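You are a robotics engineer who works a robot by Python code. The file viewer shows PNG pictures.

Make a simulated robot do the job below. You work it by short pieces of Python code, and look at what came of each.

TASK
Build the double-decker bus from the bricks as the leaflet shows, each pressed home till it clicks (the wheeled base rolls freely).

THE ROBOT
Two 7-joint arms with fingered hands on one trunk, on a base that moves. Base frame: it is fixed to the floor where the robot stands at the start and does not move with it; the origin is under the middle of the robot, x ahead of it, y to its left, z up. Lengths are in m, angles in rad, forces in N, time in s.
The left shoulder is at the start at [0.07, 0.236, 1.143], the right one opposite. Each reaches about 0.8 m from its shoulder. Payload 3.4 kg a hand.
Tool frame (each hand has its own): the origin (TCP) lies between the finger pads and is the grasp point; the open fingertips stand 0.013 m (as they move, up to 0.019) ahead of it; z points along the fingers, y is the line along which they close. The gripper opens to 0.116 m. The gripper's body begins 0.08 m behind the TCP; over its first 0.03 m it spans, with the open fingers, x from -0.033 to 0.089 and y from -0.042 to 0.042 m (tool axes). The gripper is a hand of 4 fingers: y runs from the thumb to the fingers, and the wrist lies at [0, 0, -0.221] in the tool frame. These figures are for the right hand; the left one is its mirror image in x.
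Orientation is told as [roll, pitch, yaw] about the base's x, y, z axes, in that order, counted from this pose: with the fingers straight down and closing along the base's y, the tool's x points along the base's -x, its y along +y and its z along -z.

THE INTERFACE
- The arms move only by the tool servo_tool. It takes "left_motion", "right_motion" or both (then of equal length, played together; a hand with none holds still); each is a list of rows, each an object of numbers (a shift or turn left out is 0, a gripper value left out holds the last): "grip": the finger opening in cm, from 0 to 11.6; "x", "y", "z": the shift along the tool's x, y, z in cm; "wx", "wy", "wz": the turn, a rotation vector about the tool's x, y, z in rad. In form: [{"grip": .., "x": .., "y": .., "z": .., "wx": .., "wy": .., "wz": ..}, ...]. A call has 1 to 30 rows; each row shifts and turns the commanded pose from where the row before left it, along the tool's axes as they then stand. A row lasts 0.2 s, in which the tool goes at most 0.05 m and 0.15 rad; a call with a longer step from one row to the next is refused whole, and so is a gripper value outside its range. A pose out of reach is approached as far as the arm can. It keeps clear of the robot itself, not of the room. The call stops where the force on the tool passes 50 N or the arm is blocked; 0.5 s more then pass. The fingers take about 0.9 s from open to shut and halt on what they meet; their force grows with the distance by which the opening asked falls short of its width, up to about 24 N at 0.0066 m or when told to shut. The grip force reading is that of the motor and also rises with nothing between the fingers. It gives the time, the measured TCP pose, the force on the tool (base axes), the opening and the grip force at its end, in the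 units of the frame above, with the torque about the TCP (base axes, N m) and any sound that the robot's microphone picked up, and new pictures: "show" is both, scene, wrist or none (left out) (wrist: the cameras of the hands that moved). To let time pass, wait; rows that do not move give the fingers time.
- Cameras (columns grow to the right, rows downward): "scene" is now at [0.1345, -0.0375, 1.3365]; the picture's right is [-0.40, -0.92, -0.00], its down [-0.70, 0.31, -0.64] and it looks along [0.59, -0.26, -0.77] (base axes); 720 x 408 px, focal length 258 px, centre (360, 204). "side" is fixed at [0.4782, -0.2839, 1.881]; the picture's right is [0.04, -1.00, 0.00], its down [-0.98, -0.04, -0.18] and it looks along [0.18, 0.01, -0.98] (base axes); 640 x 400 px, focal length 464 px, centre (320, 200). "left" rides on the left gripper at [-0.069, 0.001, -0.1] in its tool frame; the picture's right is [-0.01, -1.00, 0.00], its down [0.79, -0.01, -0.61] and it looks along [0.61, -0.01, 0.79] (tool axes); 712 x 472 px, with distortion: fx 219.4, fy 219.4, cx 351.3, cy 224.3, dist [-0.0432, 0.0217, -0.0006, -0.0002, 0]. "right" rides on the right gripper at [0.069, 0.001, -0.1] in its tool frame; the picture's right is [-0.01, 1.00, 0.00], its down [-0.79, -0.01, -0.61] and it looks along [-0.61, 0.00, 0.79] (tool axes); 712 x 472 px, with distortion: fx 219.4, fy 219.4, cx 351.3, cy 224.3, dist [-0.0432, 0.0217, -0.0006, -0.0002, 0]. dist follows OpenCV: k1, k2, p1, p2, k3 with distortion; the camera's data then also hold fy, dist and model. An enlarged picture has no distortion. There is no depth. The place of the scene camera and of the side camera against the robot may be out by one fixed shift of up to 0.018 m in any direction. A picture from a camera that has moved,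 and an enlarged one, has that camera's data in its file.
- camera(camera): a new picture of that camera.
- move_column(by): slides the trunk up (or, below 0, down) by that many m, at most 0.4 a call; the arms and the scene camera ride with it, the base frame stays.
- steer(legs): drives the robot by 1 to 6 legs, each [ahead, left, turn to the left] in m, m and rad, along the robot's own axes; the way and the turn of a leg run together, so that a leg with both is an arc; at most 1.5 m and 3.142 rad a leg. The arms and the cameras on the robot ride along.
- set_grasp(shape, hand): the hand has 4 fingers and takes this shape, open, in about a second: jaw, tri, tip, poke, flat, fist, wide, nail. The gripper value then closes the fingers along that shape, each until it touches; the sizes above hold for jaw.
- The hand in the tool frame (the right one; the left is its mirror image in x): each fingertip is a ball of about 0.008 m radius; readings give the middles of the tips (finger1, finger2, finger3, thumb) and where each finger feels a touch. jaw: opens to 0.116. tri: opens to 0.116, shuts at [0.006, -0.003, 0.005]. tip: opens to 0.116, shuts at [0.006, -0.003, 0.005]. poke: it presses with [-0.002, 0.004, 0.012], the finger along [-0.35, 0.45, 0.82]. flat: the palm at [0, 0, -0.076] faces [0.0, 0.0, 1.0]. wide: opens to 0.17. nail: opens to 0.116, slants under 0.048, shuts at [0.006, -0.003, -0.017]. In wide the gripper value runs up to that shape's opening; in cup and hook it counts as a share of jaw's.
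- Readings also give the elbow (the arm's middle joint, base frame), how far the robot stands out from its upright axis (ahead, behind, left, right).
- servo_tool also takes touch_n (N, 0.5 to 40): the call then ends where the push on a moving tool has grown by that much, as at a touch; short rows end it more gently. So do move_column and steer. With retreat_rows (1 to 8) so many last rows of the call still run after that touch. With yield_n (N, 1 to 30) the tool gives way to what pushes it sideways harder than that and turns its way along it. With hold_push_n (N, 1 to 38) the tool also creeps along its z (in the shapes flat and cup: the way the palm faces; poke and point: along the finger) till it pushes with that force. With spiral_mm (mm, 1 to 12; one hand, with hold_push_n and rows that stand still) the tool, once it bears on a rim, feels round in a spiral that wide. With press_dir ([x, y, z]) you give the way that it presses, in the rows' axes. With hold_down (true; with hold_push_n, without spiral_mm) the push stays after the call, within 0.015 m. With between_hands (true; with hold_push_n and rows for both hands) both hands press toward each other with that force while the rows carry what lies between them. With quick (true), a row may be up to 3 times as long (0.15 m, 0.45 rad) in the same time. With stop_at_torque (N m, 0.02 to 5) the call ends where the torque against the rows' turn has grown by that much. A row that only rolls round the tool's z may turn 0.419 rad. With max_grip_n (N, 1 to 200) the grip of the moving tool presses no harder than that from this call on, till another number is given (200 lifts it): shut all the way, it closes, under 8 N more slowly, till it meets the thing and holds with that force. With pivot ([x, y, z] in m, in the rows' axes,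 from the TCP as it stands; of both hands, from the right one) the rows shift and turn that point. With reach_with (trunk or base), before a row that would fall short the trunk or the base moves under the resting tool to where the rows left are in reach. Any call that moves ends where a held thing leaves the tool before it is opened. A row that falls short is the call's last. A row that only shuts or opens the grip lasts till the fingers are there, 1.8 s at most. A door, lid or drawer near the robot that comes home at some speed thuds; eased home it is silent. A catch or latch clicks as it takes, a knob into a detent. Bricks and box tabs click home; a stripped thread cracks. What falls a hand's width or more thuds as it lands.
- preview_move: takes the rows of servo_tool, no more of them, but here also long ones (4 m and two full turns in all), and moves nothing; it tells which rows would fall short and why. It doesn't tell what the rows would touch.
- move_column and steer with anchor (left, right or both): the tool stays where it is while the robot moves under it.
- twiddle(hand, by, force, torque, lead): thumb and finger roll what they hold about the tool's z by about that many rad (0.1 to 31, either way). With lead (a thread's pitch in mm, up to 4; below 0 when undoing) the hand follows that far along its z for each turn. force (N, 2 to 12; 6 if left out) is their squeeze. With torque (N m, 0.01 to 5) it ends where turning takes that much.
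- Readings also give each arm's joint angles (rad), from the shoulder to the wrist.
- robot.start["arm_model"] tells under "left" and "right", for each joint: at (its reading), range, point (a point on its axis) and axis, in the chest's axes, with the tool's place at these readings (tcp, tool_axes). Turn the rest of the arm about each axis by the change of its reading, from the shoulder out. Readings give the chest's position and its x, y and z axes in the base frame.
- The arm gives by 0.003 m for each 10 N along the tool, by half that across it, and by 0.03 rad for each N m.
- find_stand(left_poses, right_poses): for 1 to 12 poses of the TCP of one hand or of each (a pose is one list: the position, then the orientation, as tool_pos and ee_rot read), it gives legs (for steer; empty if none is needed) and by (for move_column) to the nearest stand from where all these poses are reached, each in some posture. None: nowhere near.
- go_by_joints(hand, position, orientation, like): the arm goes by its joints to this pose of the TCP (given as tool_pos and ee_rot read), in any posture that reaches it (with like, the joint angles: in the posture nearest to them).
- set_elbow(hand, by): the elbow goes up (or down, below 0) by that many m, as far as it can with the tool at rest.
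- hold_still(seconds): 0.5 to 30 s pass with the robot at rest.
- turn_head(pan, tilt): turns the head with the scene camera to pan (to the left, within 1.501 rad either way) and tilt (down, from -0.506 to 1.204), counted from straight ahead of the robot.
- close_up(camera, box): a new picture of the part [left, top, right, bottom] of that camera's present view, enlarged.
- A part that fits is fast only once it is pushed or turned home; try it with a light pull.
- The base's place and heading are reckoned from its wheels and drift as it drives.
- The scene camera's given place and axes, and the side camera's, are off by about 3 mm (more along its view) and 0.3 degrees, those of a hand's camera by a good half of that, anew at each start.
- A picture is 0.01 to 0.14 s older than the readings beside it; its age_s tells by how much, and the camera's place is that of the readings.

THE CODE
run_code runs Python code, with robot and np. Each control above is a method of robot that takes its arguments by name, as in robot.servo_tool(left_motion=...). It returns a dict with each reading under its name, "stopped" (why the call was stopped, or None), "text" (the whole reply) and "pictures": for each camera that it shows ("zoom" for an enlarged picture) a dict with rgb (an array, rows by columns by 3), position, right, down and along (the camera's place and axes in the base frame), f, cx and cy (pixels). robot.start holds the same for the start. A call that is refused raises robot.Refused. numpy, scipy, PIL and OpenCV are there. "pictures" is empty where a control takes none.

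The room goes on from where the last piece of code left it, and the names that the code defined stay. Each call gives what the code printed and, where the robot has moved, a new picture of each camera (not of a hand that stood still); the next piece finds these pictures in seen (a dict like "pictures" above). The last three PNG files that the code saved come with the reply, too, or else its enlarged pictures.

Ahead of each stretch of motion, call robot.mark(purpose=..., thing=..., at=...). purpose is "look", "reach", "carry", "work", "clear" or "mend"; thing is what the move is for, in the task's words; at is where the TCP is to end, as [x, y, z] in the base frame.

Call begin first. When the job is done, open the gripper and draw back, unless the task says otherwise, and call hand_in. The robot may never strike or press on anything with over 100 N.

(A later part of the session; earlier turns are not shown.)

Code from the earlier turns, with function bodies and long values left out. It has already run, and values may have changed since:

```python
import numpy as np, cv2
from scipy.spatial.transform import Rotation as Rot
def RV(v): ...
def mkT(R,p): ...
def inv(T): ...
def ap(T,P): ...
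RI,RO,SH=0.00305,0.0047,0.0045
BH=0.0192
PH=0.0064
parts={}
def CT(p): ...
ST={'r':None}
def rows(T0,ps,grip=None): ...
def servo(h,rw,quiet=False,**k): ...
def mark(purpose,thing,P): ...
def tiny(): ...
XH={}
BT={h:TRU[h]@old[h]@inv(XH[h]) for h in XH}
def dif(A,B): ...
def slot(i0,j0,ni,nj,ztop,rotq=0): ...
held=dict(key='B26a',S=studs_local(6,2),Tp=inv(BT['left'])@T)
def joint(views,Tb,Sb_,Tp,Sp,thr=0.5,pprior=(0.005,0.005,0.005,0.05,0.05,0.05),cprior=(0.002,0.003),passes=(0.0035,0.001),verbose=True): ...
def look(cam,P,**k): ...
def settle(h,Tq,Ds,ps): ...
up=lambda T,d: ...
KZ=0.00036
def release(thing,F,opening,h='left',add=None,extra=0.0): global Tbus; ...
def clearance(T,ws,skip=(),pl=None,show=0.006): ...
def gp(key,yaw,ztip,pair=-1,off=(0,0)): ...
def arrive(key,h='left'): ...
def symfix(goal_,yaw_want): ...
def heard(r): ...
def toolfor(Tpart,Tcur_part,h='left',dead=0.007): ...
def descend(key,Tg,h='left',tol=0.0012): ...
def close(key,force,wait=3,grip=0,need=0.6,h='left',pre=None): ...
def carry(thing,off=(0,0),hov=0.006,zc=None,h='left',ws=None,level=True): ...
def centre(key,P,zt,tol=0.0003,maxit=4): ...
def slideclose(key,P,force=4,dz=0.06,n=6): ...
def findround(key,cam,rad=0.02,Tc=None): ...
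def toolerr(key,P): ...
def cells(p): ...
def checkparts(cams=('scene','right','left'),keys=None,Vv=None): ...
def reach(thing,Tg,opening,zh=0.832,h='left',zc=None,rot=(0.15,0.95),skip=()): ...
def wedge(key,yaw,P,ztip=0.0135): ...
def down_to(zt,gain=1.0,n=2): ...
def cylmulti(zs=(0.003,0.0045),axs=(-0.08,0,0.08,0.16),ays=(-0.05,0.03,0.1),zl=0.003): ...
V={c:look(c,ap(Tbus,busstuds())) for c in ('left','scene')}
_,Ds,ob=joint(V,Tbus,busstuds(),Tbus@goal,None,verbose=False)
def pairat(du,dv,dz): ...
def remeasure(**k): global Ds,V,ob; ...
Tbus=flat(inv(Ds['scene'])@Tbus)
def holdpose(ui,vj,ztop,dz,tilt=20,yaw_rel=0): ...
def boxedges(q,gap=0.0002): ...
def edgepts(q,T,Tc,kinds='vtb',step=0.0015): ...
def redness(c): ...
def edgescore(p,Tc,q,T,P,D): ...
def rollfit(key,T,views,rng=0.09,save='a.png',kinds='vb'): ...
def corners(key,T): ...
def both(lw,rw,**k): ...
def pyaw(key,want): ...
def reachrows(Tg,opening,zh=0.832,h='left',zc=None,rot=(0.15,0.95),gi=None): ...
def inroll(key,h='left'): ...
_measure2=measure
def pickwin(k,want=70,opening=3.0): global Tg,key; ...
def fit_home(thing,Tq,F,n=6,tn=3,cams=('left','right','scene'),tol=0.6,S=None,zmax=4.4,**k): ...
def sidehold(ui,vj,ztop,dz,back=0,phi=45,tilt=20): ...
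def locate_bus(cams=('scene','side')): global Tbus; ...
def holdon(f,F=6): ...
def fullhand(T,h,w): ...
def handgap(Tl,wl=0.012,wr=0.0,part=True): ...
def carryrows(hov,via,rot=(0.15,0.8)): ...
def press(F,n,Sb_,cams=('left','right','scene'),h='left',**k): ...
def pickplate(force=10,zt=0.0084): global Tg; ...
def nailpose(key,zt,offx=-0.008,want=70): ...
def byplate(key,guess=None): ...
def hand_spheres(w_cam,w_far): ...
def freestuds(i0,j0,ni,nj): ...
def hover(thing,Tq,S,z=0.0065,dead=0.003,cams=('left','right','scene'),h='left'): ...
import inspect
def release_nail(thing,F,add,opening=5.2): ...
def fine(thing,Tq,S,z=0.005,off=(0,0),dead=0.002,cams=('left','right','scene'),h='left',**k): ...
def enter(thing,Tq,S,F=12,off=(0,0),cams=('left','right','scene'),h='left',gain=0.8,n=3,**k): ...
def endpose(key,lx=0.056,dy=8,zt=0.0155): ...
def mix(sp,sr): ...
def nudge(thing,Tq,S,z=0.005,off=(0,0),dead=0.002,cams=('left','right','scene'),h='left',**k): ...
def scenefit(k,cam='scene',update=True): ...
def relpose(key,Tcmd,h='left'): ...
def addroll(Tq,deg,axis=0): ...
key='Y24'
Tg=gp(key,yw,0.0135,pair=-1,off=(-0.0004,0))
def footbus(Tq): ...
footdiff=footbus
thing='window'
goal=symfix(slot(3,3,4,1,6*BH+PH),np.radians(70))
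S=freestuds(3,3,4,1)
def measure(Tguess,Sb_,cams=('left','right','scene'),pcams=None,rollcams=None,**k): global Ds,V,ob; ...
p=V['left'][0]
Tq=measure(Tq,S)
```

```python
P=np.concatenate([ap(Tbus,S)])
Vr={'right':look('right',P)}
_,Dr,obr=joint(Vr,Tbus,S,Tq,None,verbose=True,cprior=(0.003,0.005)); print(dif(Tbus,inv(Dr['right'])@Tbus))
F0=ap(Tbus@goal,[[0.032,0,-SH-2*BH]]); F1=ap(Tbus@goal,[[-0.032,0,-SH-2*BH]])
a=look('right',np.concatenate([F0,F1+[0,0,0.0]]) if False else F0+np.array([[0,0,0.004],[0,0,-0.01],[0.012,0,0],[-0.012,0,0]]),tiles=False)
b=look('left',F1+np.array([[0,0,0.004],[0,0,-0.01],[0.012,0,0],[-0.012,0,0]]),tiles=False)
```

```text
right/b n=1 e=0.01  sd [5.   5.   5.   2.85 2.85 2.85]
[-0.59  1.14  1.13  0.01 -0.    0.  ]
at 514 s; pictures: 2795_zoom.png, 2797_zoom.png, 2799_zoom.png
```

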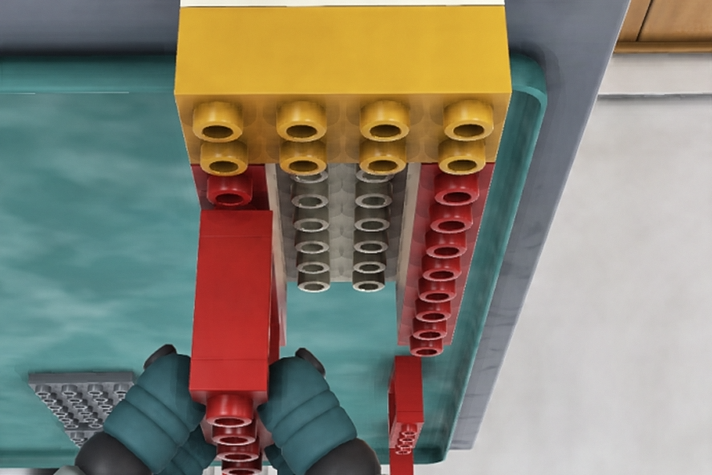

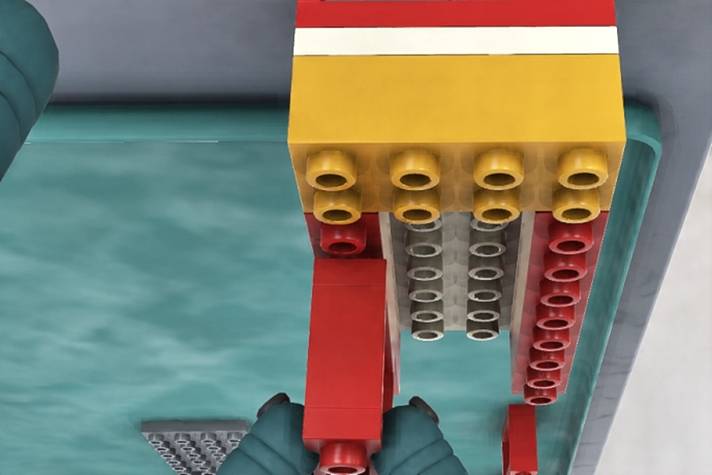

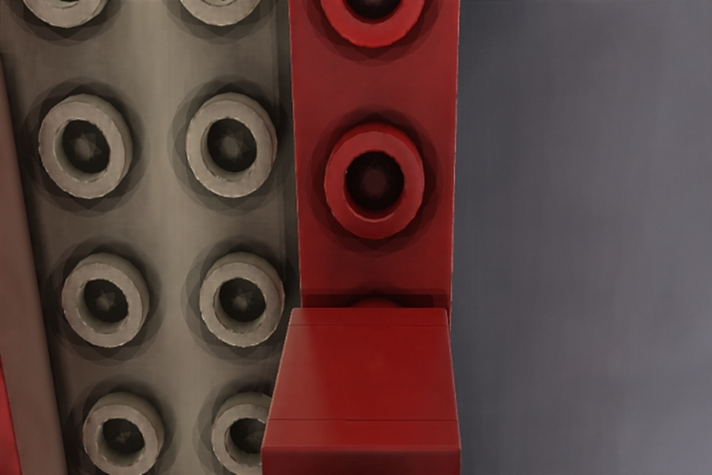

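```python
def regcam(c,ps,Sb_,need=8):
    best=None; T=CT(ps[0])
    starts=[(0,0)]+[(a,b) for a in (0,3,-3) for b in (3,-3,6,-6,0) if (a,b)!=(0,0)]
    for a,b in starts:
        D=mkT(np.eye(3),T[:3,0]*a*1e-3+T[:3,1]*b*1e-3)
        try: _,D1,o=joint({c:[dict(p,T=D@CT(p)) for p in ps]},Tbus,Sb_,Tbus,None,verbose=False,cprior=(0.003,0.005))
        except Exception as e: continue
        n=sum(len(x[4]) for x in o)
        if best is None or n>best[0]: best=(n,D1[c]@D,(a,b))
        if (a,b)==(0,0) and n>=need: break
    return best
print([type(x) if not hasattr(x,'shape') else x.shape for x in ob[0]])
for c in ('right','left','scene'):
    b=regcam(c,look(c,P),S,need=99); print(c,b[0],b[2],dif(Tbus,inv(b[1])@Tbus))
```

```text
[<class 'int'>, <class 'dict'>, (4, 4), <class 'int'>, (14, 3), (14, 2), <class 'list'>]
right 27 (0, 3) [ 2.57  2.45 -1.08 -0.05  0.04  0.08]
left 22 (0, 0) [ 1.2   2.39  0.08  0.05  0.14 -0.06]
scene 25 (0, 0) [ 1.01 -0.07  0.45  0.08  0.01 -0.01]
at 514 s; pictures: 2803_zoom.png, 2804_zoom.png, 2806_zoom.png
```

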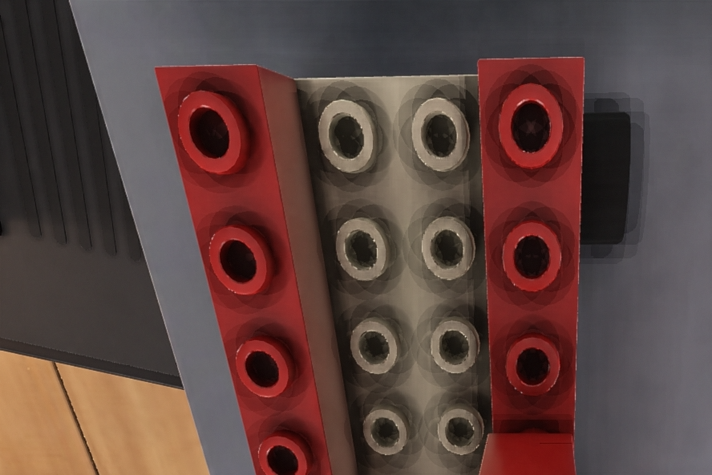

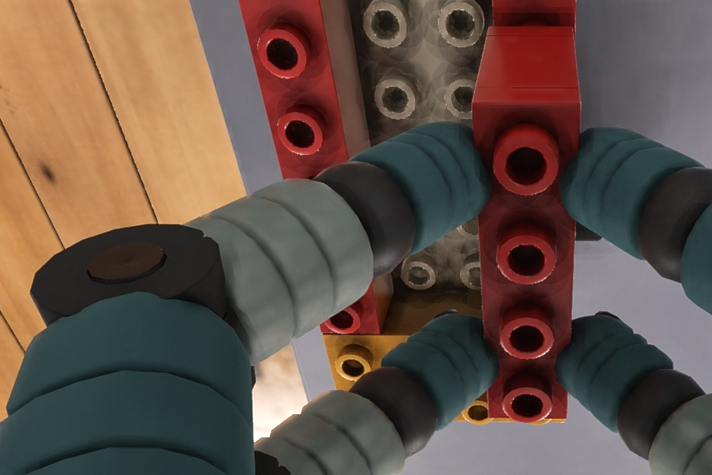

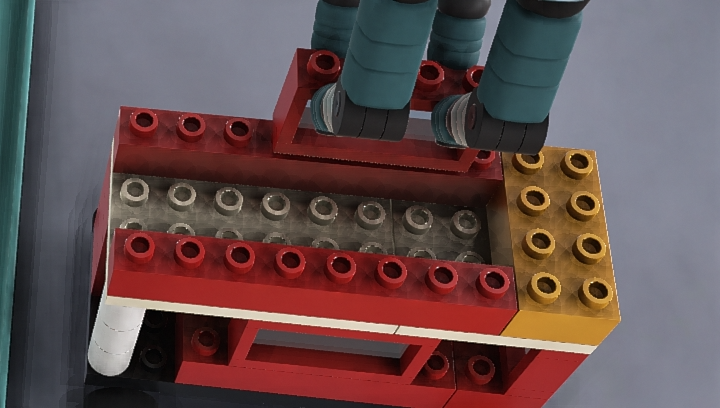

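```python
def measure(Tguess,Sb_,cams=('left','right','scene'),pcams=None,rollcams=None,**k):
    global V,Ds,ob,MQ
    q=parts[held['key']]; h=held.get('h','left'); thin=(q['m']==1 and q['n']>1)
    P=np.concatenate([ap(Tbus,Sb_),ap(Tguess,held['S'])])
    V={c:look(c,P) for c in cams}
    R={c:regcam(c,V[c],Sb_) for c in cams}; print({c:(R[c][0],R[c][2]) for c in R})
    cams=[c for c in cams if c==h or R[c][0]>=4]; D0={c:R[c][1] for c in cams}
    T0=D0[h]@CT(V[h][0])@inv(XH[h])@held['Tp']
    pcams=[c for c in (pcams or cams) if c in cams]
    V2={c:[dict(p,T=D0[c]@CT(p)) for p in V[c]] for c in pcams}
    Tq,D1,ob=joint(V2,Tbus,Sb_,T0,held['S'],passes=(0.002,0.001),**k)
    Ds={c:(D1[c]@D0[c] if c in D1 else D0[c]) for c in cams}
    MQ=dif(T0,Tq); print('vs in-hand',MQ)
    if thin:
        a=Rot.from_matrix(Tq[:3,:3].T@(Tbus@goal)[:3,:3]).as_rotvec()[0]; Tq=Tq@mkT(RV([a,0,0]),[0,0,0])
        views=[]
        for c in [c for c in (rollcams or cams) if c in cams]:
            p=look(c,ap(inv(Ds[c]),corners(held['key'],Tq)),tiles=False)[0]; views.append((p,Ds[c]@CT(p)))
        Tq=rollfit(held['key'],Tq,views)
    print('FOOT',footbus(Tq))
    return Tq
Tq=measure(Tq,S); d=footdiff(Tq)
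if abs(d[0]-2.7)<0.5 and abs(d[1]+1)<0.5:
    settle('left',Tq,Ds,V['left']); Ts=toolfor(Tbus@goal,Tq,dead=0.003)
    mark('work',thing,Ts[:3,3])
    r=servo('left',rows(BT['left'],[up(BT['left'],0.002),up(Ts,0.0062),up(Ts,0.0054)]))
    Tq=measure(up(Tbus@goal,0.005),S); d=footdiff(Tq)
```

```text
{'left': (22, (0, 0)), 'right': (27, (0, 3)), 'scene': (24, (0, 0))}
 left/b n=22 e=0.42 left/p n=4 e=0.14 right/b n=27 e=0.29 right/p n=4 e=0.28 scene/b n=24 e=0.17 scene/p n=2 e=0.28  sd [0.07 0.06 0.07 2.85 0.11 0.09]
vs in-hand [-0.   -0.09  0.14  0.    0.09 -0.06]
roll 0.0 [(np.float64(-1.03), np.float32(19.0)), (np.float64(0.11), np.float32(28.0)), (np.float64(-0.23), np.float32(15.7))]
FOOT [ 2.7  -0.43  4.32  0.   -0.15 -0.6 ]
at 514 s; pictures: a.png
```

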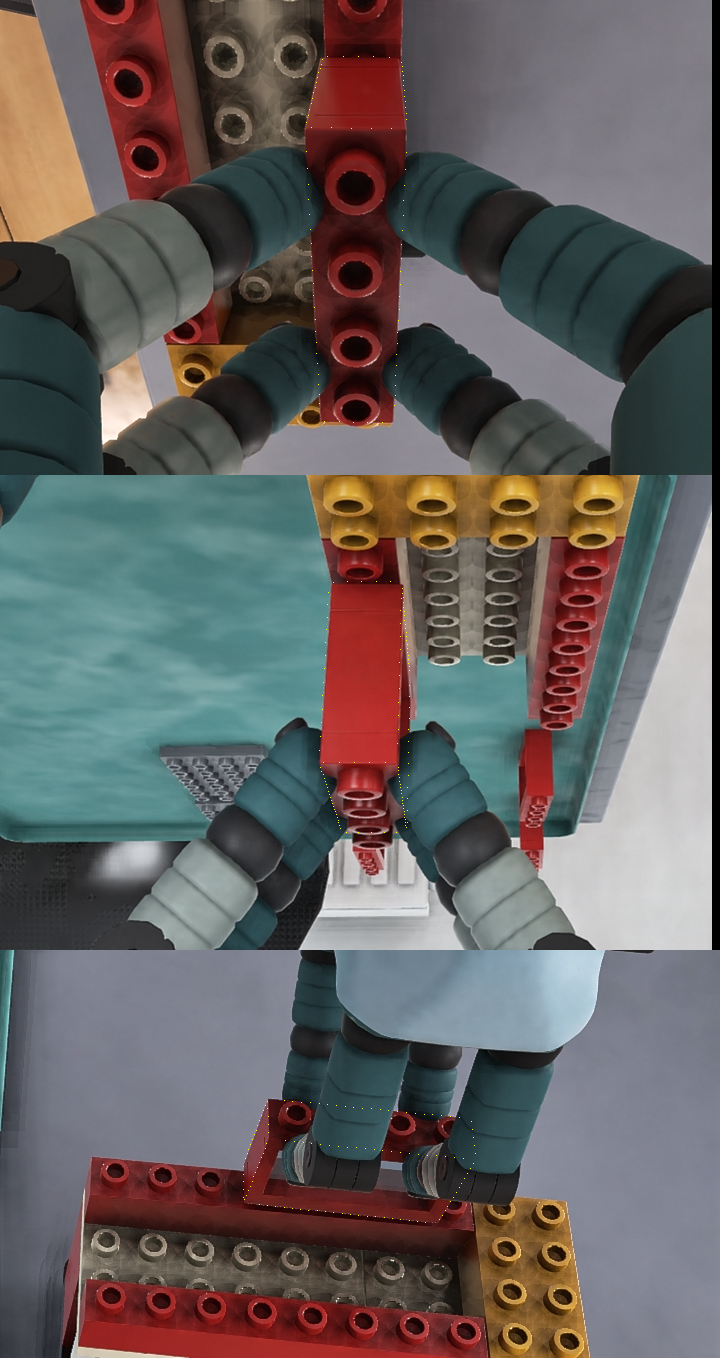

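```python
Tq=measure(Tq,S,rollcams=('left',)); d=footdiff(Tq)
settle('left',Tq,Ds,V['left']); print(held['Tp'][:3,3]*1000,held['Tp'][:3,2])
assert abs(d[0]-2.7)<0.5 and abs(d[1]+1)<0.5
Ts=toolfor(Tbus@goal,Tq,dead=0.003)
mark('work',thing,Ts[:3,3])
r=servo('left',rows(BT['left'],[up(BT['left'],0.002),up(Ts,0.0062),up(Ts,0.0054)]))
Tq=measure(up(Tbus@goal,0.005),S,rollcams=('left',)); d=footdiff(Tq)
```

```text
{'left': (22, (0, 0)), 'right': (27, (0, 3)), 'scene': (24, (0, 0))}
 left/b n=22 e=0.42 left/p n=4 e=0.19 right/b n=27 e=0.29 right/p n=4 e=0.25 scene/b n=24 e=0.17 scene/p n=2 e=0.27  sd [0.07 0.06 0.07 2.85 0.11 0.1 ]
vs in-hand [-0.   -0.1   0.15  0.    0.12 -0.09]
roll -0.92 [(np.float64(-0.92), np.float32(19.0))]
FOOT [ 2.67 -1.12  4.33 -0.92 -0.11 -0.63]
[ 0.0112  0.2103 -4.3918] [ 0.0131  0.0159 -0.9998]
left t=514.8 uvz [0.2885 0.6223 0.9184] rp [0.024 0.005] yaw 69.30 F [0.6, 0.4, 1.1] M [-0.03, 0.02, 0.0] w 0.0135 g 23.8 | left_touch: [[-0.0196, 0.0073, 0.0046], [0.0187, 0.0079, 0.0042], [0.0189, -0.0075, 0.0042], [-0.0179, -0.0077, 0.0038]] ; left joints allow a turn about the tool's z of: [4.363, -1.571]
{'left': (24, (0, 0)), 'right': (27, (0, 0)), 'scene': (25, (0, 0))}
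 left/b n=23 e=0.42 left/p n=4 e=0.18 right/b n=27 e=0.25 right/p n=4 e=0.20 scene/b n=25 e=0.16 scene/p n=2 e=0.25  sd [0.07 0.06 0.07 2.85 0.11 0.09]
vs in-hand [ 0.05 -0.    0.03 -0.    0.14 -0.04]
roll -0.69 [(np.float64(-0.69), np.float32(19.6))]
FOOT [ 1.77 -0.57  4.4  -0.69  0.57 -0.13]
at 515 s; pictures: scene, side, a.png
```

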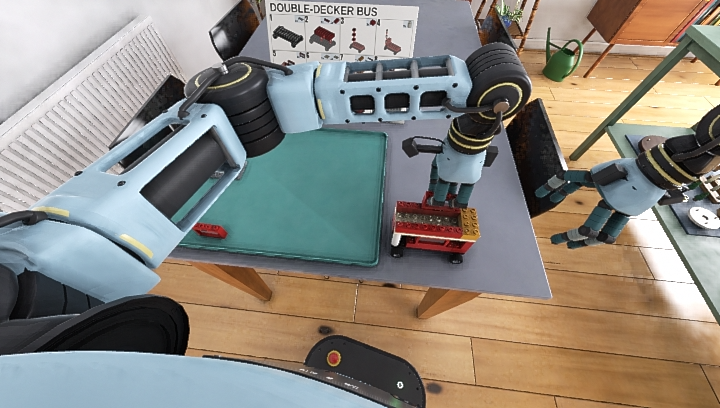

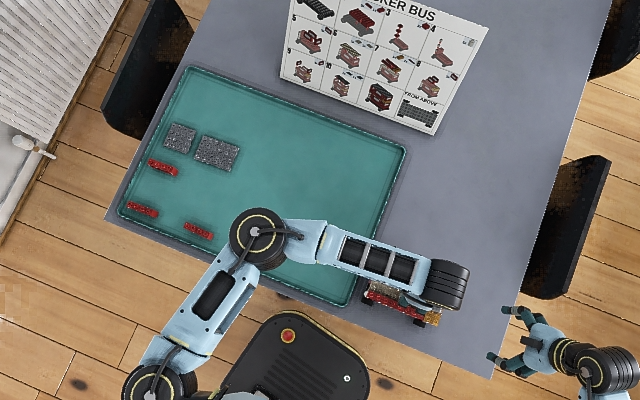

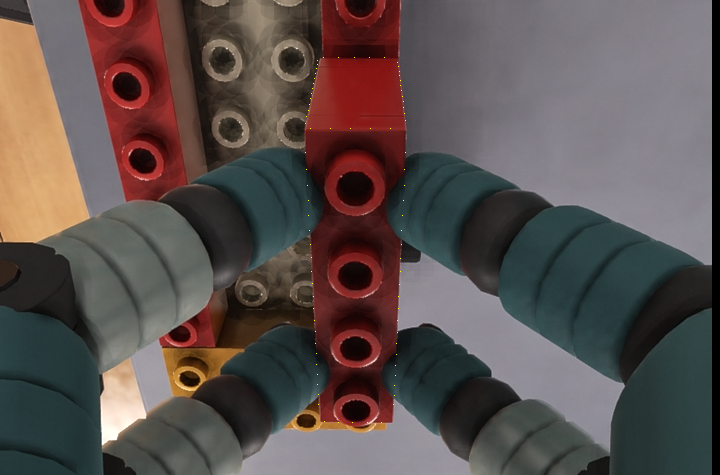

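```python
settle('left',Tq,Ds,V['left']); Ts=toolfor(Tbus@goal,Tq,dead=0.003)
r=servo('left',rows(BT['left'],[up(BT['left'],0.0035),up(Ts,0.0078),up(Ts,0.0068)]))
Tq=measure(up(Tbus@goal,0.006),S,rollcams=('left',)); d=footdiff(Tq)
```

```text
left t=515.6 uvz [0.2875 0.6243 0.9214] rp [0.015 0.012] yaw 69.87 F [0.0, -0.6, 0.4] M [0.02, -0.01, 0.01] w 0.0135 g 23.9 | left_touch: [[-0.0195, 0.0071, 0.0041], [0.0194, 0.0077, 0.0039], [0.0192, -0.0077, 0.0039], [-0.0181, -0.0081, 0.004]] ; left joints allow a turn about the tool's z of: [4.363, -1.396]
{'left': (23, (0, 0)), 'right': (27, (0, 0)), 'scene': (27, (0, 0))}
 left/b n=23 e=0.39 left/p n=4 e=0.10 right/b n=27 e=0.31 right/p n=4 e=0.20 scene/b n=27 e=0.17 scene/p n=2 e=0.37  sd [0.08 0.06 0.07 2.85 0.11 0.08]
vs in-hand [ 0.06 -0.06  0.04 -0.    0.26 -0.02]
roll -0.46 [(np.float64(-0.46), np.float32(19.9))]
FOOT [ 0.47 -0.21  7.55 -0.46  0.36  0.36]
at 516 s; pictures: scene, left, side, a.png
```

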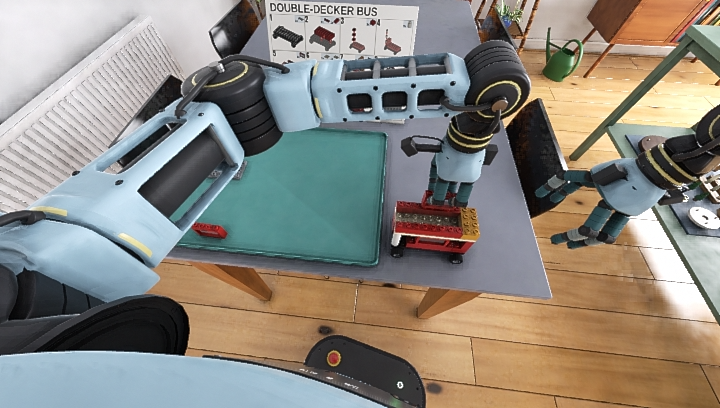

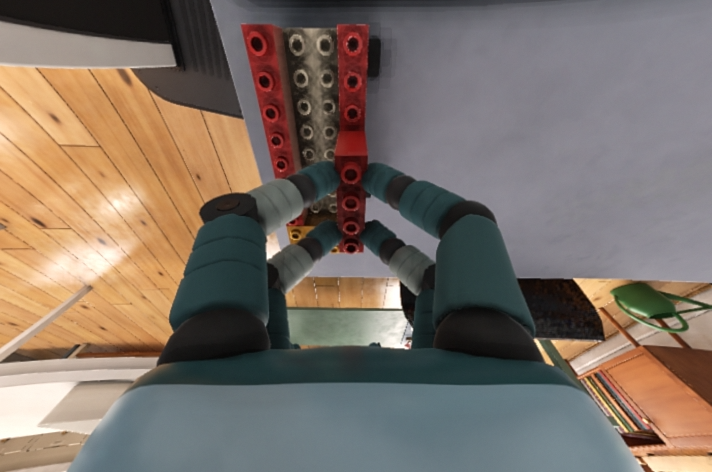

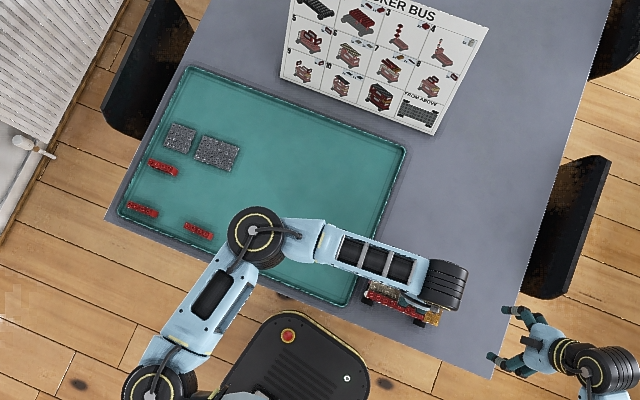

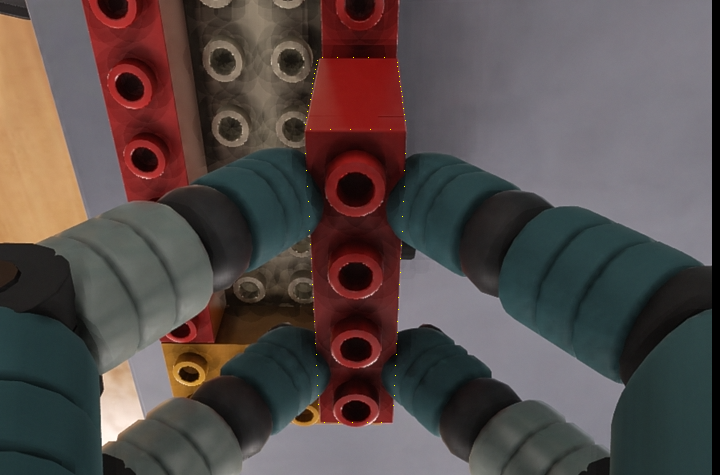

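```python
def finish(thing,Tq,S,F,n=6,Fe=7,kw={},z=0.0053,dead=0.004,tries=2):
    d=footdiff(Tq)
    for i in range(tries+1):
        if d[2]<5.9 and abs(d[0])<0.75 and abs(d[1])<0.75 and abs(d[5])<0.5 and max(abs(d[3]),abs(d[4]))<1.2: break
        if i==tries or np.abs(MQ[:3]).max()>0.8 or np.abs(d[:2]).max()>4 or d[2]<4.6: print('STOP'); return Tq,d,None,False
        Tq,d=(nudge if d[2]<8 else fine)(thing,Tq,S,z=z,dead=dead,**kw)
    Tq,d,r=enter(thing,Tq,S,F=Fe,gain=0.9,**kw)
    if not (d[2]<3.6 and np.abs(d[:2]).max()<0.7): print('NOT SEATED'); return Tq,d,r,False
    if d[2]>0.5: Tq,d,r=press(F,n,S,**kw)
    return Tq,d,r,(abs(d[2])<0.45 and any('click' in l for l in heard(r)))
Tq,d,r,ok=finish(thing,Tq,S,22,kw=dict(rollcams=('left',))); print(d,ok)
```

```text
[0.5, 0.3, -0.1] None
{'left': (25, (0, 0)), 'right': (27, (0, 0)), 'scene': (26, (0, 0))}
 left/b n=24 e=0.38 left/p n=4 e=0.12 right/b n=27 e=0.29 right/p n=4 e=0.12 scene/b n=26 e=0.14 scene/p n=2 e=0.11  sd [0.07 0.06 0.07 2.85 0.11 0.08]
vs in-hand [ 0.05 -0.05 -0.03  0.   -0.   -0.03]
roll 0.0 [(np.float64(0.0), np.float32(18.7))]
FOOT [ 0.06  0.79  4.65 -0.    0.   -0.16]
[-0.4, -0.1, -0.5] None
{'left': (24, (0, 0)), 'right': (27, (0, 0)), 'scene': (26, (0, 0))}
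 left/b n=23 e=0.43 left/p n=4 e=0.14 right/b n=27 e=0.26 right/p n=4 e=0.16 scene/b n=26 e=0.15 scene/p n=2 e=0.23  sd [0.07 0.06 0.07 2.85 0.11 0.08]
vs in-hand [-0.03 -0.07  0.16 -0.    0.03  0.02]
roll 0.11 [(np.float64(0.11), np.float32(20.1))]
FOOT [ 0.29 -0.45  4.76  0.11  0.05 -0.13]
left t=517.8 uvz [0.2868 0.6224 0.9166] rp [0.002 0.02 ] yaw 69.36 F [0.3, -1.4, 9.0] M [0.0, -0.02, 0.04] w 0.0131 g 24.7 | left_touch: [[-0.0187, 0.0074, 0.0029], [0.019, 0.007, 0.0043], [0.0185, -0.0085, 0.004], [-0.0197, -0.0083, 0.004]] ; left joints allow a turn about the tool's z of: [4.538, -1.396]
{'left': (25, (0, 0)), 'right': (27, (0, 0)), 'scene': (26, (0, 0))}
 left/b n=24 e=0.36 left/p n=4 e=0.11 right/b n=27 e=0.26 right/p n=4 e=0.16 scene/b n=26 e=0.14 scene/p n=2 e=0.23  sd [0.07 0.05 0.06 2.85 0.11 0.09]
vs in-hand [-0.22  0.27  0.51  0.   -0.19  0.08]
roll -0.23 [(np.float64(-0.23), np.float32(20.4))]
FOOT [-0.06 -0.26  2.95 -0.23 -0.26 -0.04]
left t=519.2 uvz [0.2876 0.6238 0.913 ] rp [0.002 0.021] yaw 69.30 F [2.1, 0.1, 22.7] M [-0.02, 0.02, -0.06] w 0.0145 g 23.7 | left_touch: [[-0.0195, 0.0082, 0.0031], [0.0189, 0.0073, 0.0036], [0.0187, -0.0074, 0.0036], [-0.0197, -0.0075, 0.0028]] ; left joints allow a turn about the tool's z of: [4.538, -1.571] ; heard: click
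{'left': (24, (0, 0)), 'right': (27, (0, 0)), 'scene': (25, (0, 0))}
 left/b n=23 e=0.42 left/p n=4 e=0.14 right/b n=27 e=0.25 right/p n=4 e=0.23 scene/b n=24 e=0.15 scene/p n=2 e=0.24  sd [0.07 0.05 0.06 2.85 0.11 0.09]
vs in-hand [-0.2   0.26  1.45 -0.    0.15  0.11]
roll -0.46 [(np.float64(-0.46), np.float32(20.1))]
FOOT [-0.11 -0.28  0.03 -0.46 -0.08 -0.04]
[-0.11 -0.28  0.03 -0.46 -0.08 -0.04] True
at 519 s; pictures: scene, left, side, a.png
```

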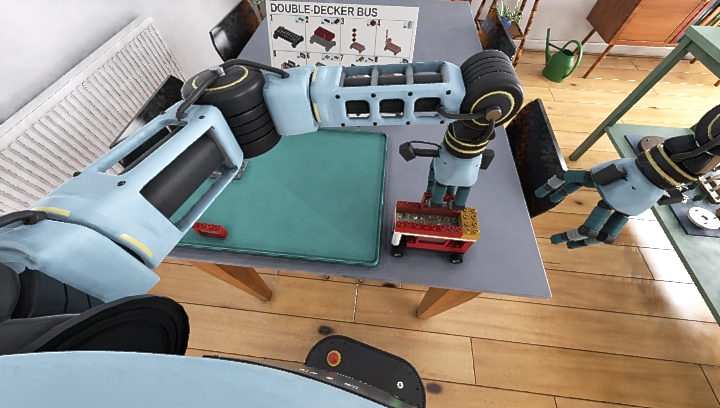

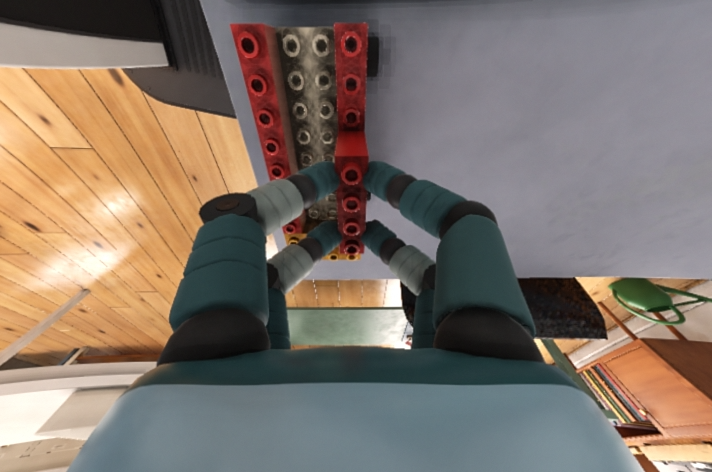

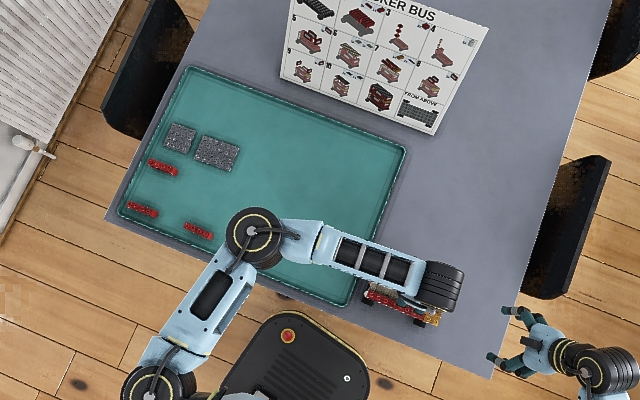

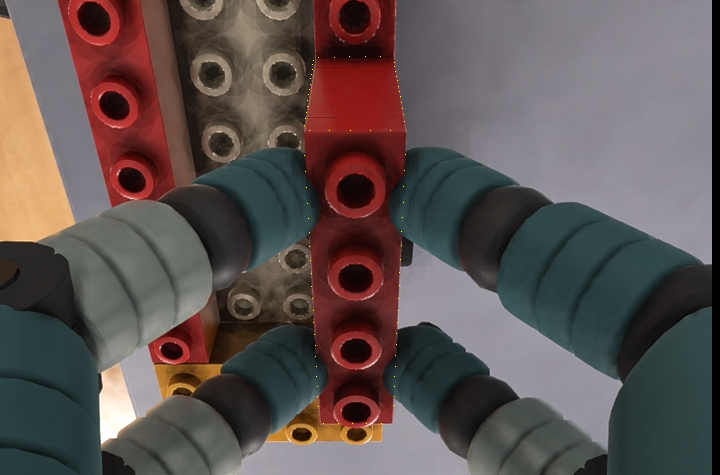

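```python
ok=release(thing,22.7,2.8,add=('W2',3,3,4,1,4*BH+PH,6*BH+PH))
assert ok
_rollfit0=rollfit
def rollfit(key,T,views):
    T2=_rollfit0(key,T,views)
    if len(views)==1 and parts[key]['h']>0.03:
        ax=(views[0][1]@inv(XH['left']))[:3,0] if False else BT['left'][:3,0]
        T2=T2.copy(); T2[:3,:3]=RV(ax*np.radians(0.35))@T2[:3,:3]
    return T2
def pickwin(k,want=70,opening=3.0):
    global key,Tg
    key=k
    Tg=gp(key,pyaw(key,np.radians(want)),0.0356,pair=0)
    c=clearance(Tg,[(0.032,0.032),(0.008,0.008)],skip=[key]); print(c); assert min(list(c.values())+[9])>2
    lw,T1,c=reachrows(Tg,opening); assert c>0.002
    if abs(ST['r']['left_gripper_width']*100-opening)<0.35: lw=[{k_:v for k_,v in x.items() if k_!='grip'} for x in lw]
    mark('reach',thing,Tg[:3,3])
    r=servo('left',lw); BT['left']=T1; assert not r['stopped']
    print('bus',arrive(key))
    Tg=gp(key,pyaw(key,np.radians(want)),0.0356,pair=0)
    d=descend(key,Tg); assert np.abs(d[:3]).max()<3 and np.abs(d[3:]).max()<1.5
    pre=Tg if np.abs(d[:3]).max()>0.9 else None
    r=close(key,24,wait=3,grip=0.2,pre=pre)
    inroll(key)
pickwin('W4')
```

```text
left t=520.6 uvz [0.2854 0.6213 0.9124] rp [0.006 0.019] yaw 69.36 F [-0.1, 0.2, -0.4] M [-0.03, 0.0, -0.02] w 0.0287 g 0.0 | left joints allow a turn about the tool's z of: [4.538, -1.396]
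[[-0.0194, 0.0216, 0.0043], [0.0194, 0.0219, 0.0044], [0.0192, -0.0219, 0.0056], [-0.0189, -0.0214, 0.0029]]
free
{}
path 15 [(np.float64(15.4), '@W2', 0, 7), (np.float64(18.5), 'W4', 9, 10)]
left t=524.9 uvz [-0.2108  0.5545  0.8297] rp [-0.001  0.006] yaw 68.21 F [-0.6, 0.4, 0.8] M [-0.01, 0.02, 0.04] w 0.0269 g 0.2 | left joints allow a turn about the tool's z of: [3.491, -2.443]
left pnp [-0.0022 -0.0003 -0.0006 -0.0002  0.0001 -0.0006] 4 0.038
arrive [ 0.29  2.39  2.72  0.13  0.46 -0.26]
refit W4 4 0.04 [-0.01 -0.01  0.1  -0.   -0.01 -0.01]
bus scene 31 0.13 peak 19.0/15.0 [0.2882 0.5966 0.7974] [-1.98 -0.27  0.55 -0.   -0.01 -0.03]
bus side 37 0.09 peak 17.6/14.1 [0.2883 0.5966 0.7976] [-1.89 -0.21  0.74 -0.09 -0.05 -0.06]
bus True
left t=525.7 uvz [-0.2105  0.5575  0.806 ] rp [ 0.003 -0.002] yaw 68.38 F [-0.4, -0.9, 0.4] M [0.01, -0.03, -0.01] w 0.0269 g 0.1 | left joints allow a turn about the tool's z of: [3.491, -2.443]
down [ 0.12  0.16 -0.3  -0.14 -0.1  -0.25]
left t=527.5 uvz [-0.2105  0.5578  0.8059] rp [ 0.001 -0.002] yaw 68.38 F [-0.1, 0.4, 0.7] M [0.01, 0.01, -0.01] w 0.0124 g 24.0 | left_touch: [[-0.0185, 0.0082, 0.0031], [0.0189, 0.0078, 0.005], [0.0189, -0.0085, 0.0047], [-0.018, -0.0074, 0.0027]] ; left joints allow a turn about the tool's z of: [3.491, -2.443]
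[[-0.0186, 0.0133, 0.0034], [0.0191, 0.0128, 0.0054], [0.0187, -0.012, 0.0037], [-0.0182, -0.0118, 0.0037]]
inhand 4 0.06 [ 0.16 -0.54  1.37 -0.    0.58  0.87]
in tool [ 0.      0.0004 -0.0034]
roll 0.92 [(np.float64(0.92), np.float32(20.7))]
in tool [ 0.0328  0.3939 -3.3981] axis [ 0.0085  0.0245 -0.9997]
at 528 s; pictures: scene, left, side, a.png
```

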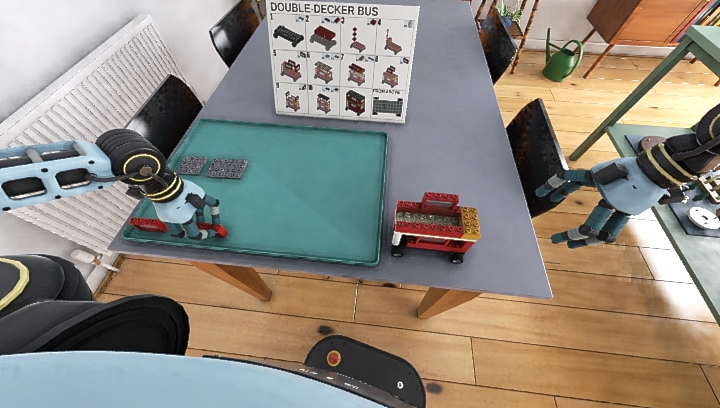

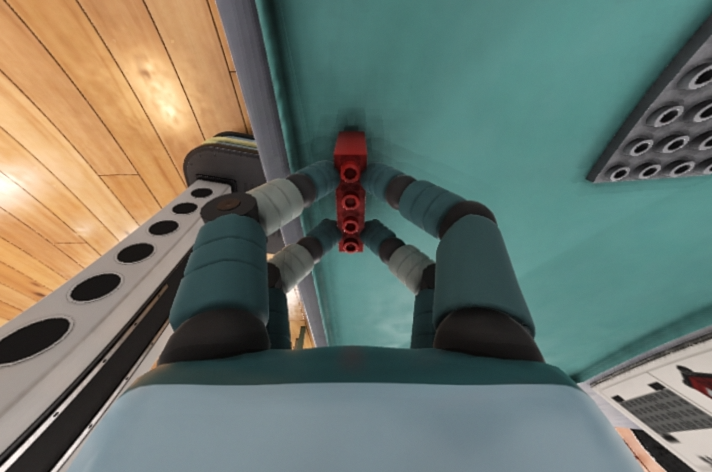

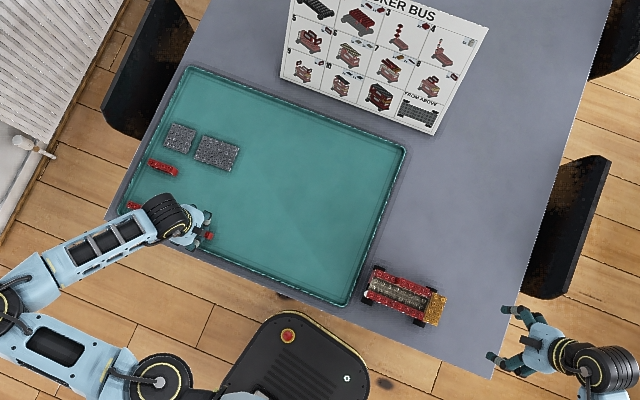

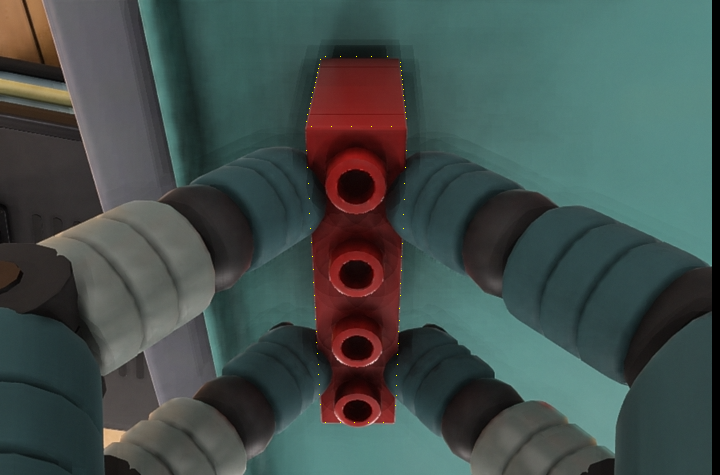

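```python
goal=symfix(slot(3,0,4,1,6*BH+PH),np.radians(70))
Tp_=carry(thing,(0,0),hov=0.006,level=False,zc=0.965)
S=freestuds(3,0,4,1)
Tq=measure(Tp_,S,rollcams=('left',)); d=footdiff(Tq)
```

```text
tilt [-1.4   0.49  0.01]
path clearance (np.float64(0.006847627326307877), '@Lb', 15, 16)
left t=532.1 uvz [0.2854 0.573  0.9254] rp [0.023 0.009] yaw 69.01 F [-0.3, 0.0, -0.7] M [0.01, 0.03, -0.01] w 0.0127 g 23.9 | left_touch: [[-0.0197, 0.0073, 0.0047], [0.0182, 0.0079, 0.0046], [0.0193, -0.0076, 0.0039], [-0.0186, -0.0069, 0.0032]] ; left joints allow a turn about the tool's z of: [4.538, -1.396]
{'left': (20, (0, 0)), 'right': (24, (0, 0)), 'scene': (10, (0, 0))}
 left/b n=20 e=0.31 left/p n=4 e=0.13 right/b n=24 e=0.28 right/p n=4 e=0.12 scene/b n=11 e=0.16 scene/p n=3 e=0.10  sd [0.07 0.05 0.06 2.85 0.11 0.08]
vs in-hand [-0.07  0.26 -0.1   0.   -0.07  0.3 ]
roll 0.34 [(np.float64(0.34), np.float32(15.0))]
FOOT [-0.75 -2.36 10.56  0.69 -0.08 -0.1 ]
at 532 s; pictures: scene, left, side, a.png
```

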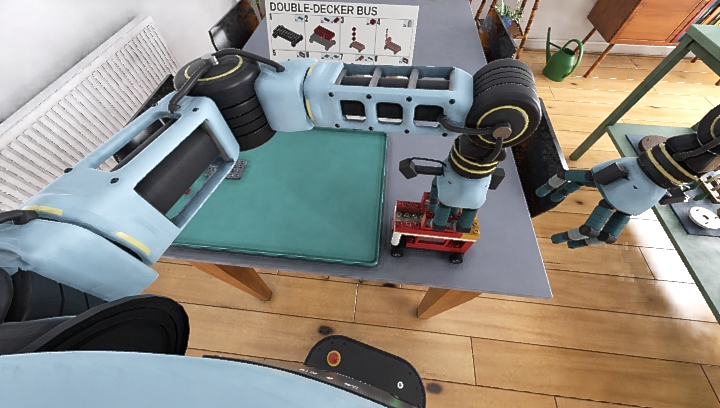

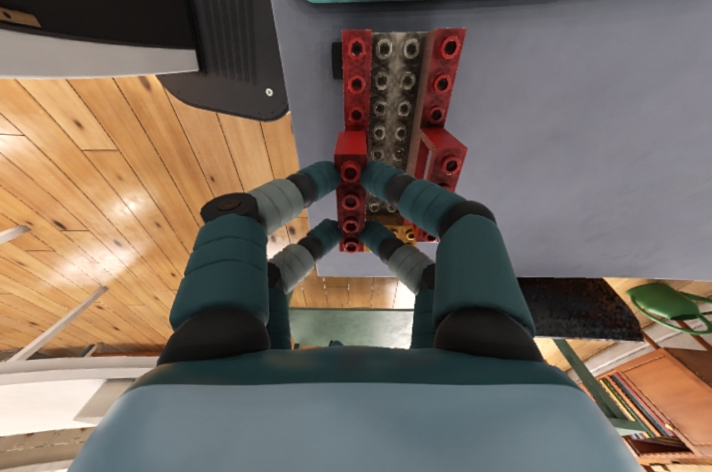

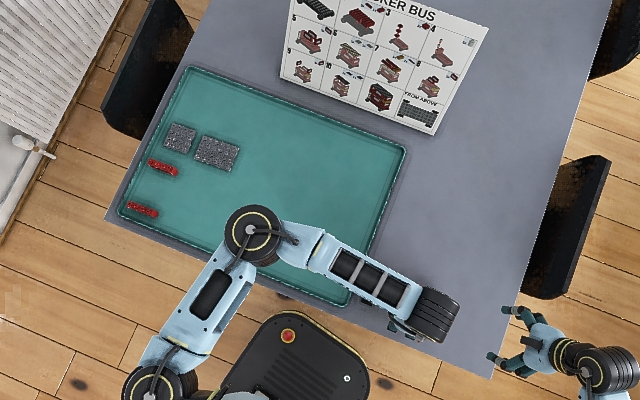

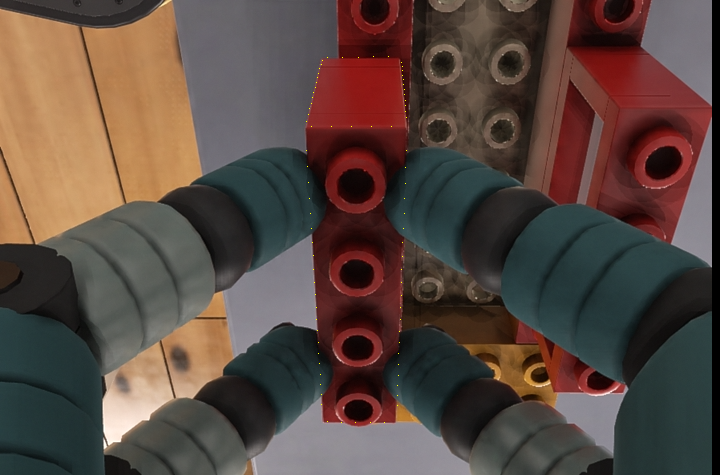

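```python
Tq,d,r,ok=finish(thing,Tq,S,22,kw=dict(rollcams=('left',)),z=0.0057,tries=3); print(d,ok)
```

```text
[-0.1, 0.0, -0.4] None
{'left': (20, (0, 0)), 'right': (24, (0, 0)), 'scene': (12, (0, 0))}
 left/b n=20 e=0.43 left/p n=4 e=0.15 right/b n=24 e=0.31 right/p n=4 e=0.17 scene/b n=12 e=0.14 scene/p n=3 e=0.06  sd [0.07 0.05 0.06 2.85 0.11 0.08]
vs in-hand [ 0.19  0.12  0.02  0.    0.01 -0.25]
roll 0.0 [(np.float64(0.0), np.float32(19.4))]
FOOT [ 0.74 -0.55  5.61  0.35  0.08  0.02]
left t=534.1 uvz [0.2876 0.5737 0.9186] rp [0.03 0.01] yaw 69.41 F [-0.5, -0.2, 9.6] M [0.06, -0.03, -0.03] w 0.0123 g 24.2 | left_touch: [[-0.0193, 0.008, 0.0045], [0.0191, 0.0081, 0.0032], [0.0184, -0.0072, 0.0043], [-0.0191, -0.0067, 0.0036]] ; left joints allow a turn about the tool's z of: [4.538, -1.396]
{'left': (22, (0, 0)), 'right': (24, (0, 0)), 'scene': (11, (0, 0))}
 left/b n=22 e=0.40 left/p n=4 e=0.18 right/b n=24 e=0.28 right/p n=4 e=0.28 scene/b n=11 e=0.14 scene/p n=3 e=0.19  sd [0.07 0.05 0.06 2.85 0.11 0.09]
vs in-hand [ 0.01  0.14  0.51  0.    0.   -0.18]
roll 0.23 [(np.float64(0.23), np.float32(19.2))]
FOOT [ 0.45 -0.31  4.26  0.58 -0.04  0.  ]
NOT SEATED
[ 0.45 -0.31  4.26  0.58 -0.04  0.  ] False
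at 534 s; pictures: scene, left, side, a.png
```

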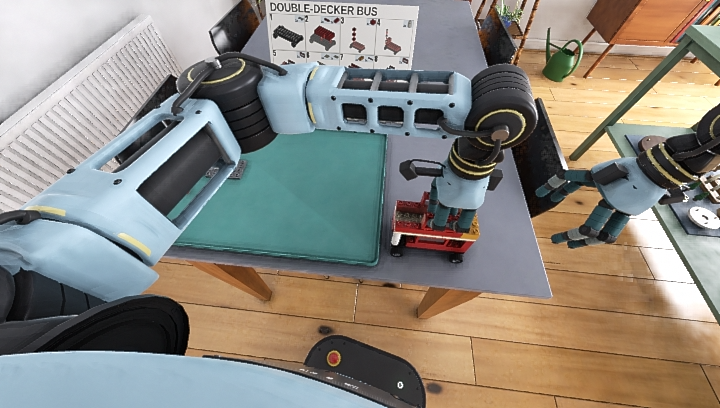

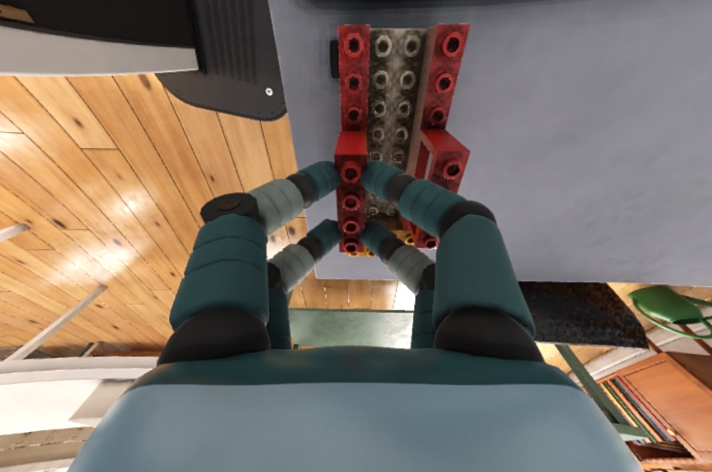

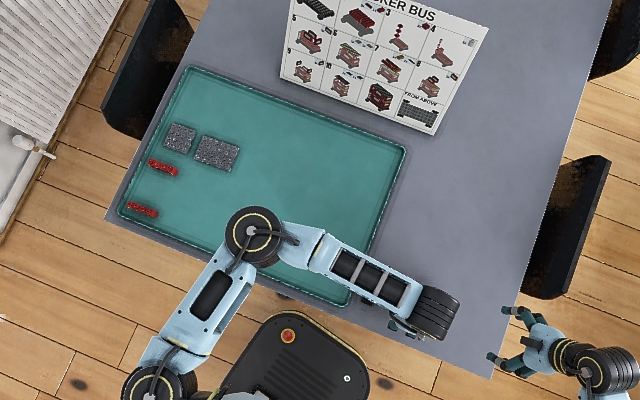

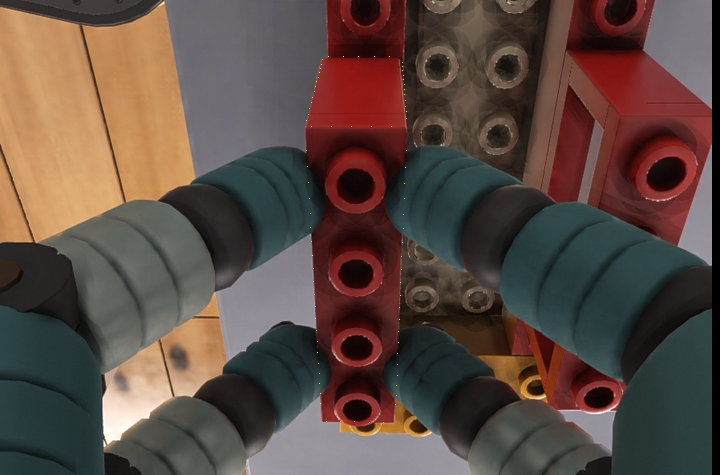

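```python
def relift(Tq,F,S,kw={},h='left',lift=0.0018,off=(0,0)):
    d=footdiff(Tq); R=BT[h][:3,:3].T
    a=R@np.array([0,0,KZ*F+lift])*100
    sh=R@(Tbus[:3,:3]@np.array([off[0]-d[0],off[1]-d[1],0]))/10
    r=servo(h,[dict(x=a[0],y=a[1],z=a[2]),dict(x=sh[0],y=sh[1],z=sh[2])])
    Tq=measure(up(Tbus@goal,0.005),S,**kw); return Tq,footdiff(Tq)
Tq,d=relift(Tq,9.6,S,kw=dict(rollcams=('left',)),off=(0,0.15))
```

```text
left t=534.9 uvz [0.2855 0.574  0.9217] rp [0.032 0.006] yaw 69.30 F [-0.4, 0.7, 0.6] M [-0.01, 0.0, -0.01] w 0.0123 g 23.9 | left_touch: [[-0.0188, 0.0082, 0.0043], [0.0184, 0.0081, 0.004], [0.0191, -0.0076, 0.0034], [-0.0184, -0.0069, 0.003]] ; left joints allow a turn about the tool's z of: [4.538, -1.396]
{'left': (22, (0, 0)), 'right': (24, (0, 0)), 'scene': (11, (0, 0))}
 left/b n=22 e=0.43 left/p n=4 e=0.11 right/b n=24 e=0.25 right/p n=4 e=0.13 scene/b n=11 e=0.18 scene/p n=3 e=0.37  sd [0.07 0.05 0.06 2.85 0.11 0.08]
vs in-hand [-0.    0.17  0.06  0.   -0.14 -0.04]
roll -0.23 [(np.float64(-0.23), np.float32(19.7))]
FOOT [-0.41  0.36  5.65  0.12 -0.1   0.22]
at 535 s; pictures: scene, side, a.png
```

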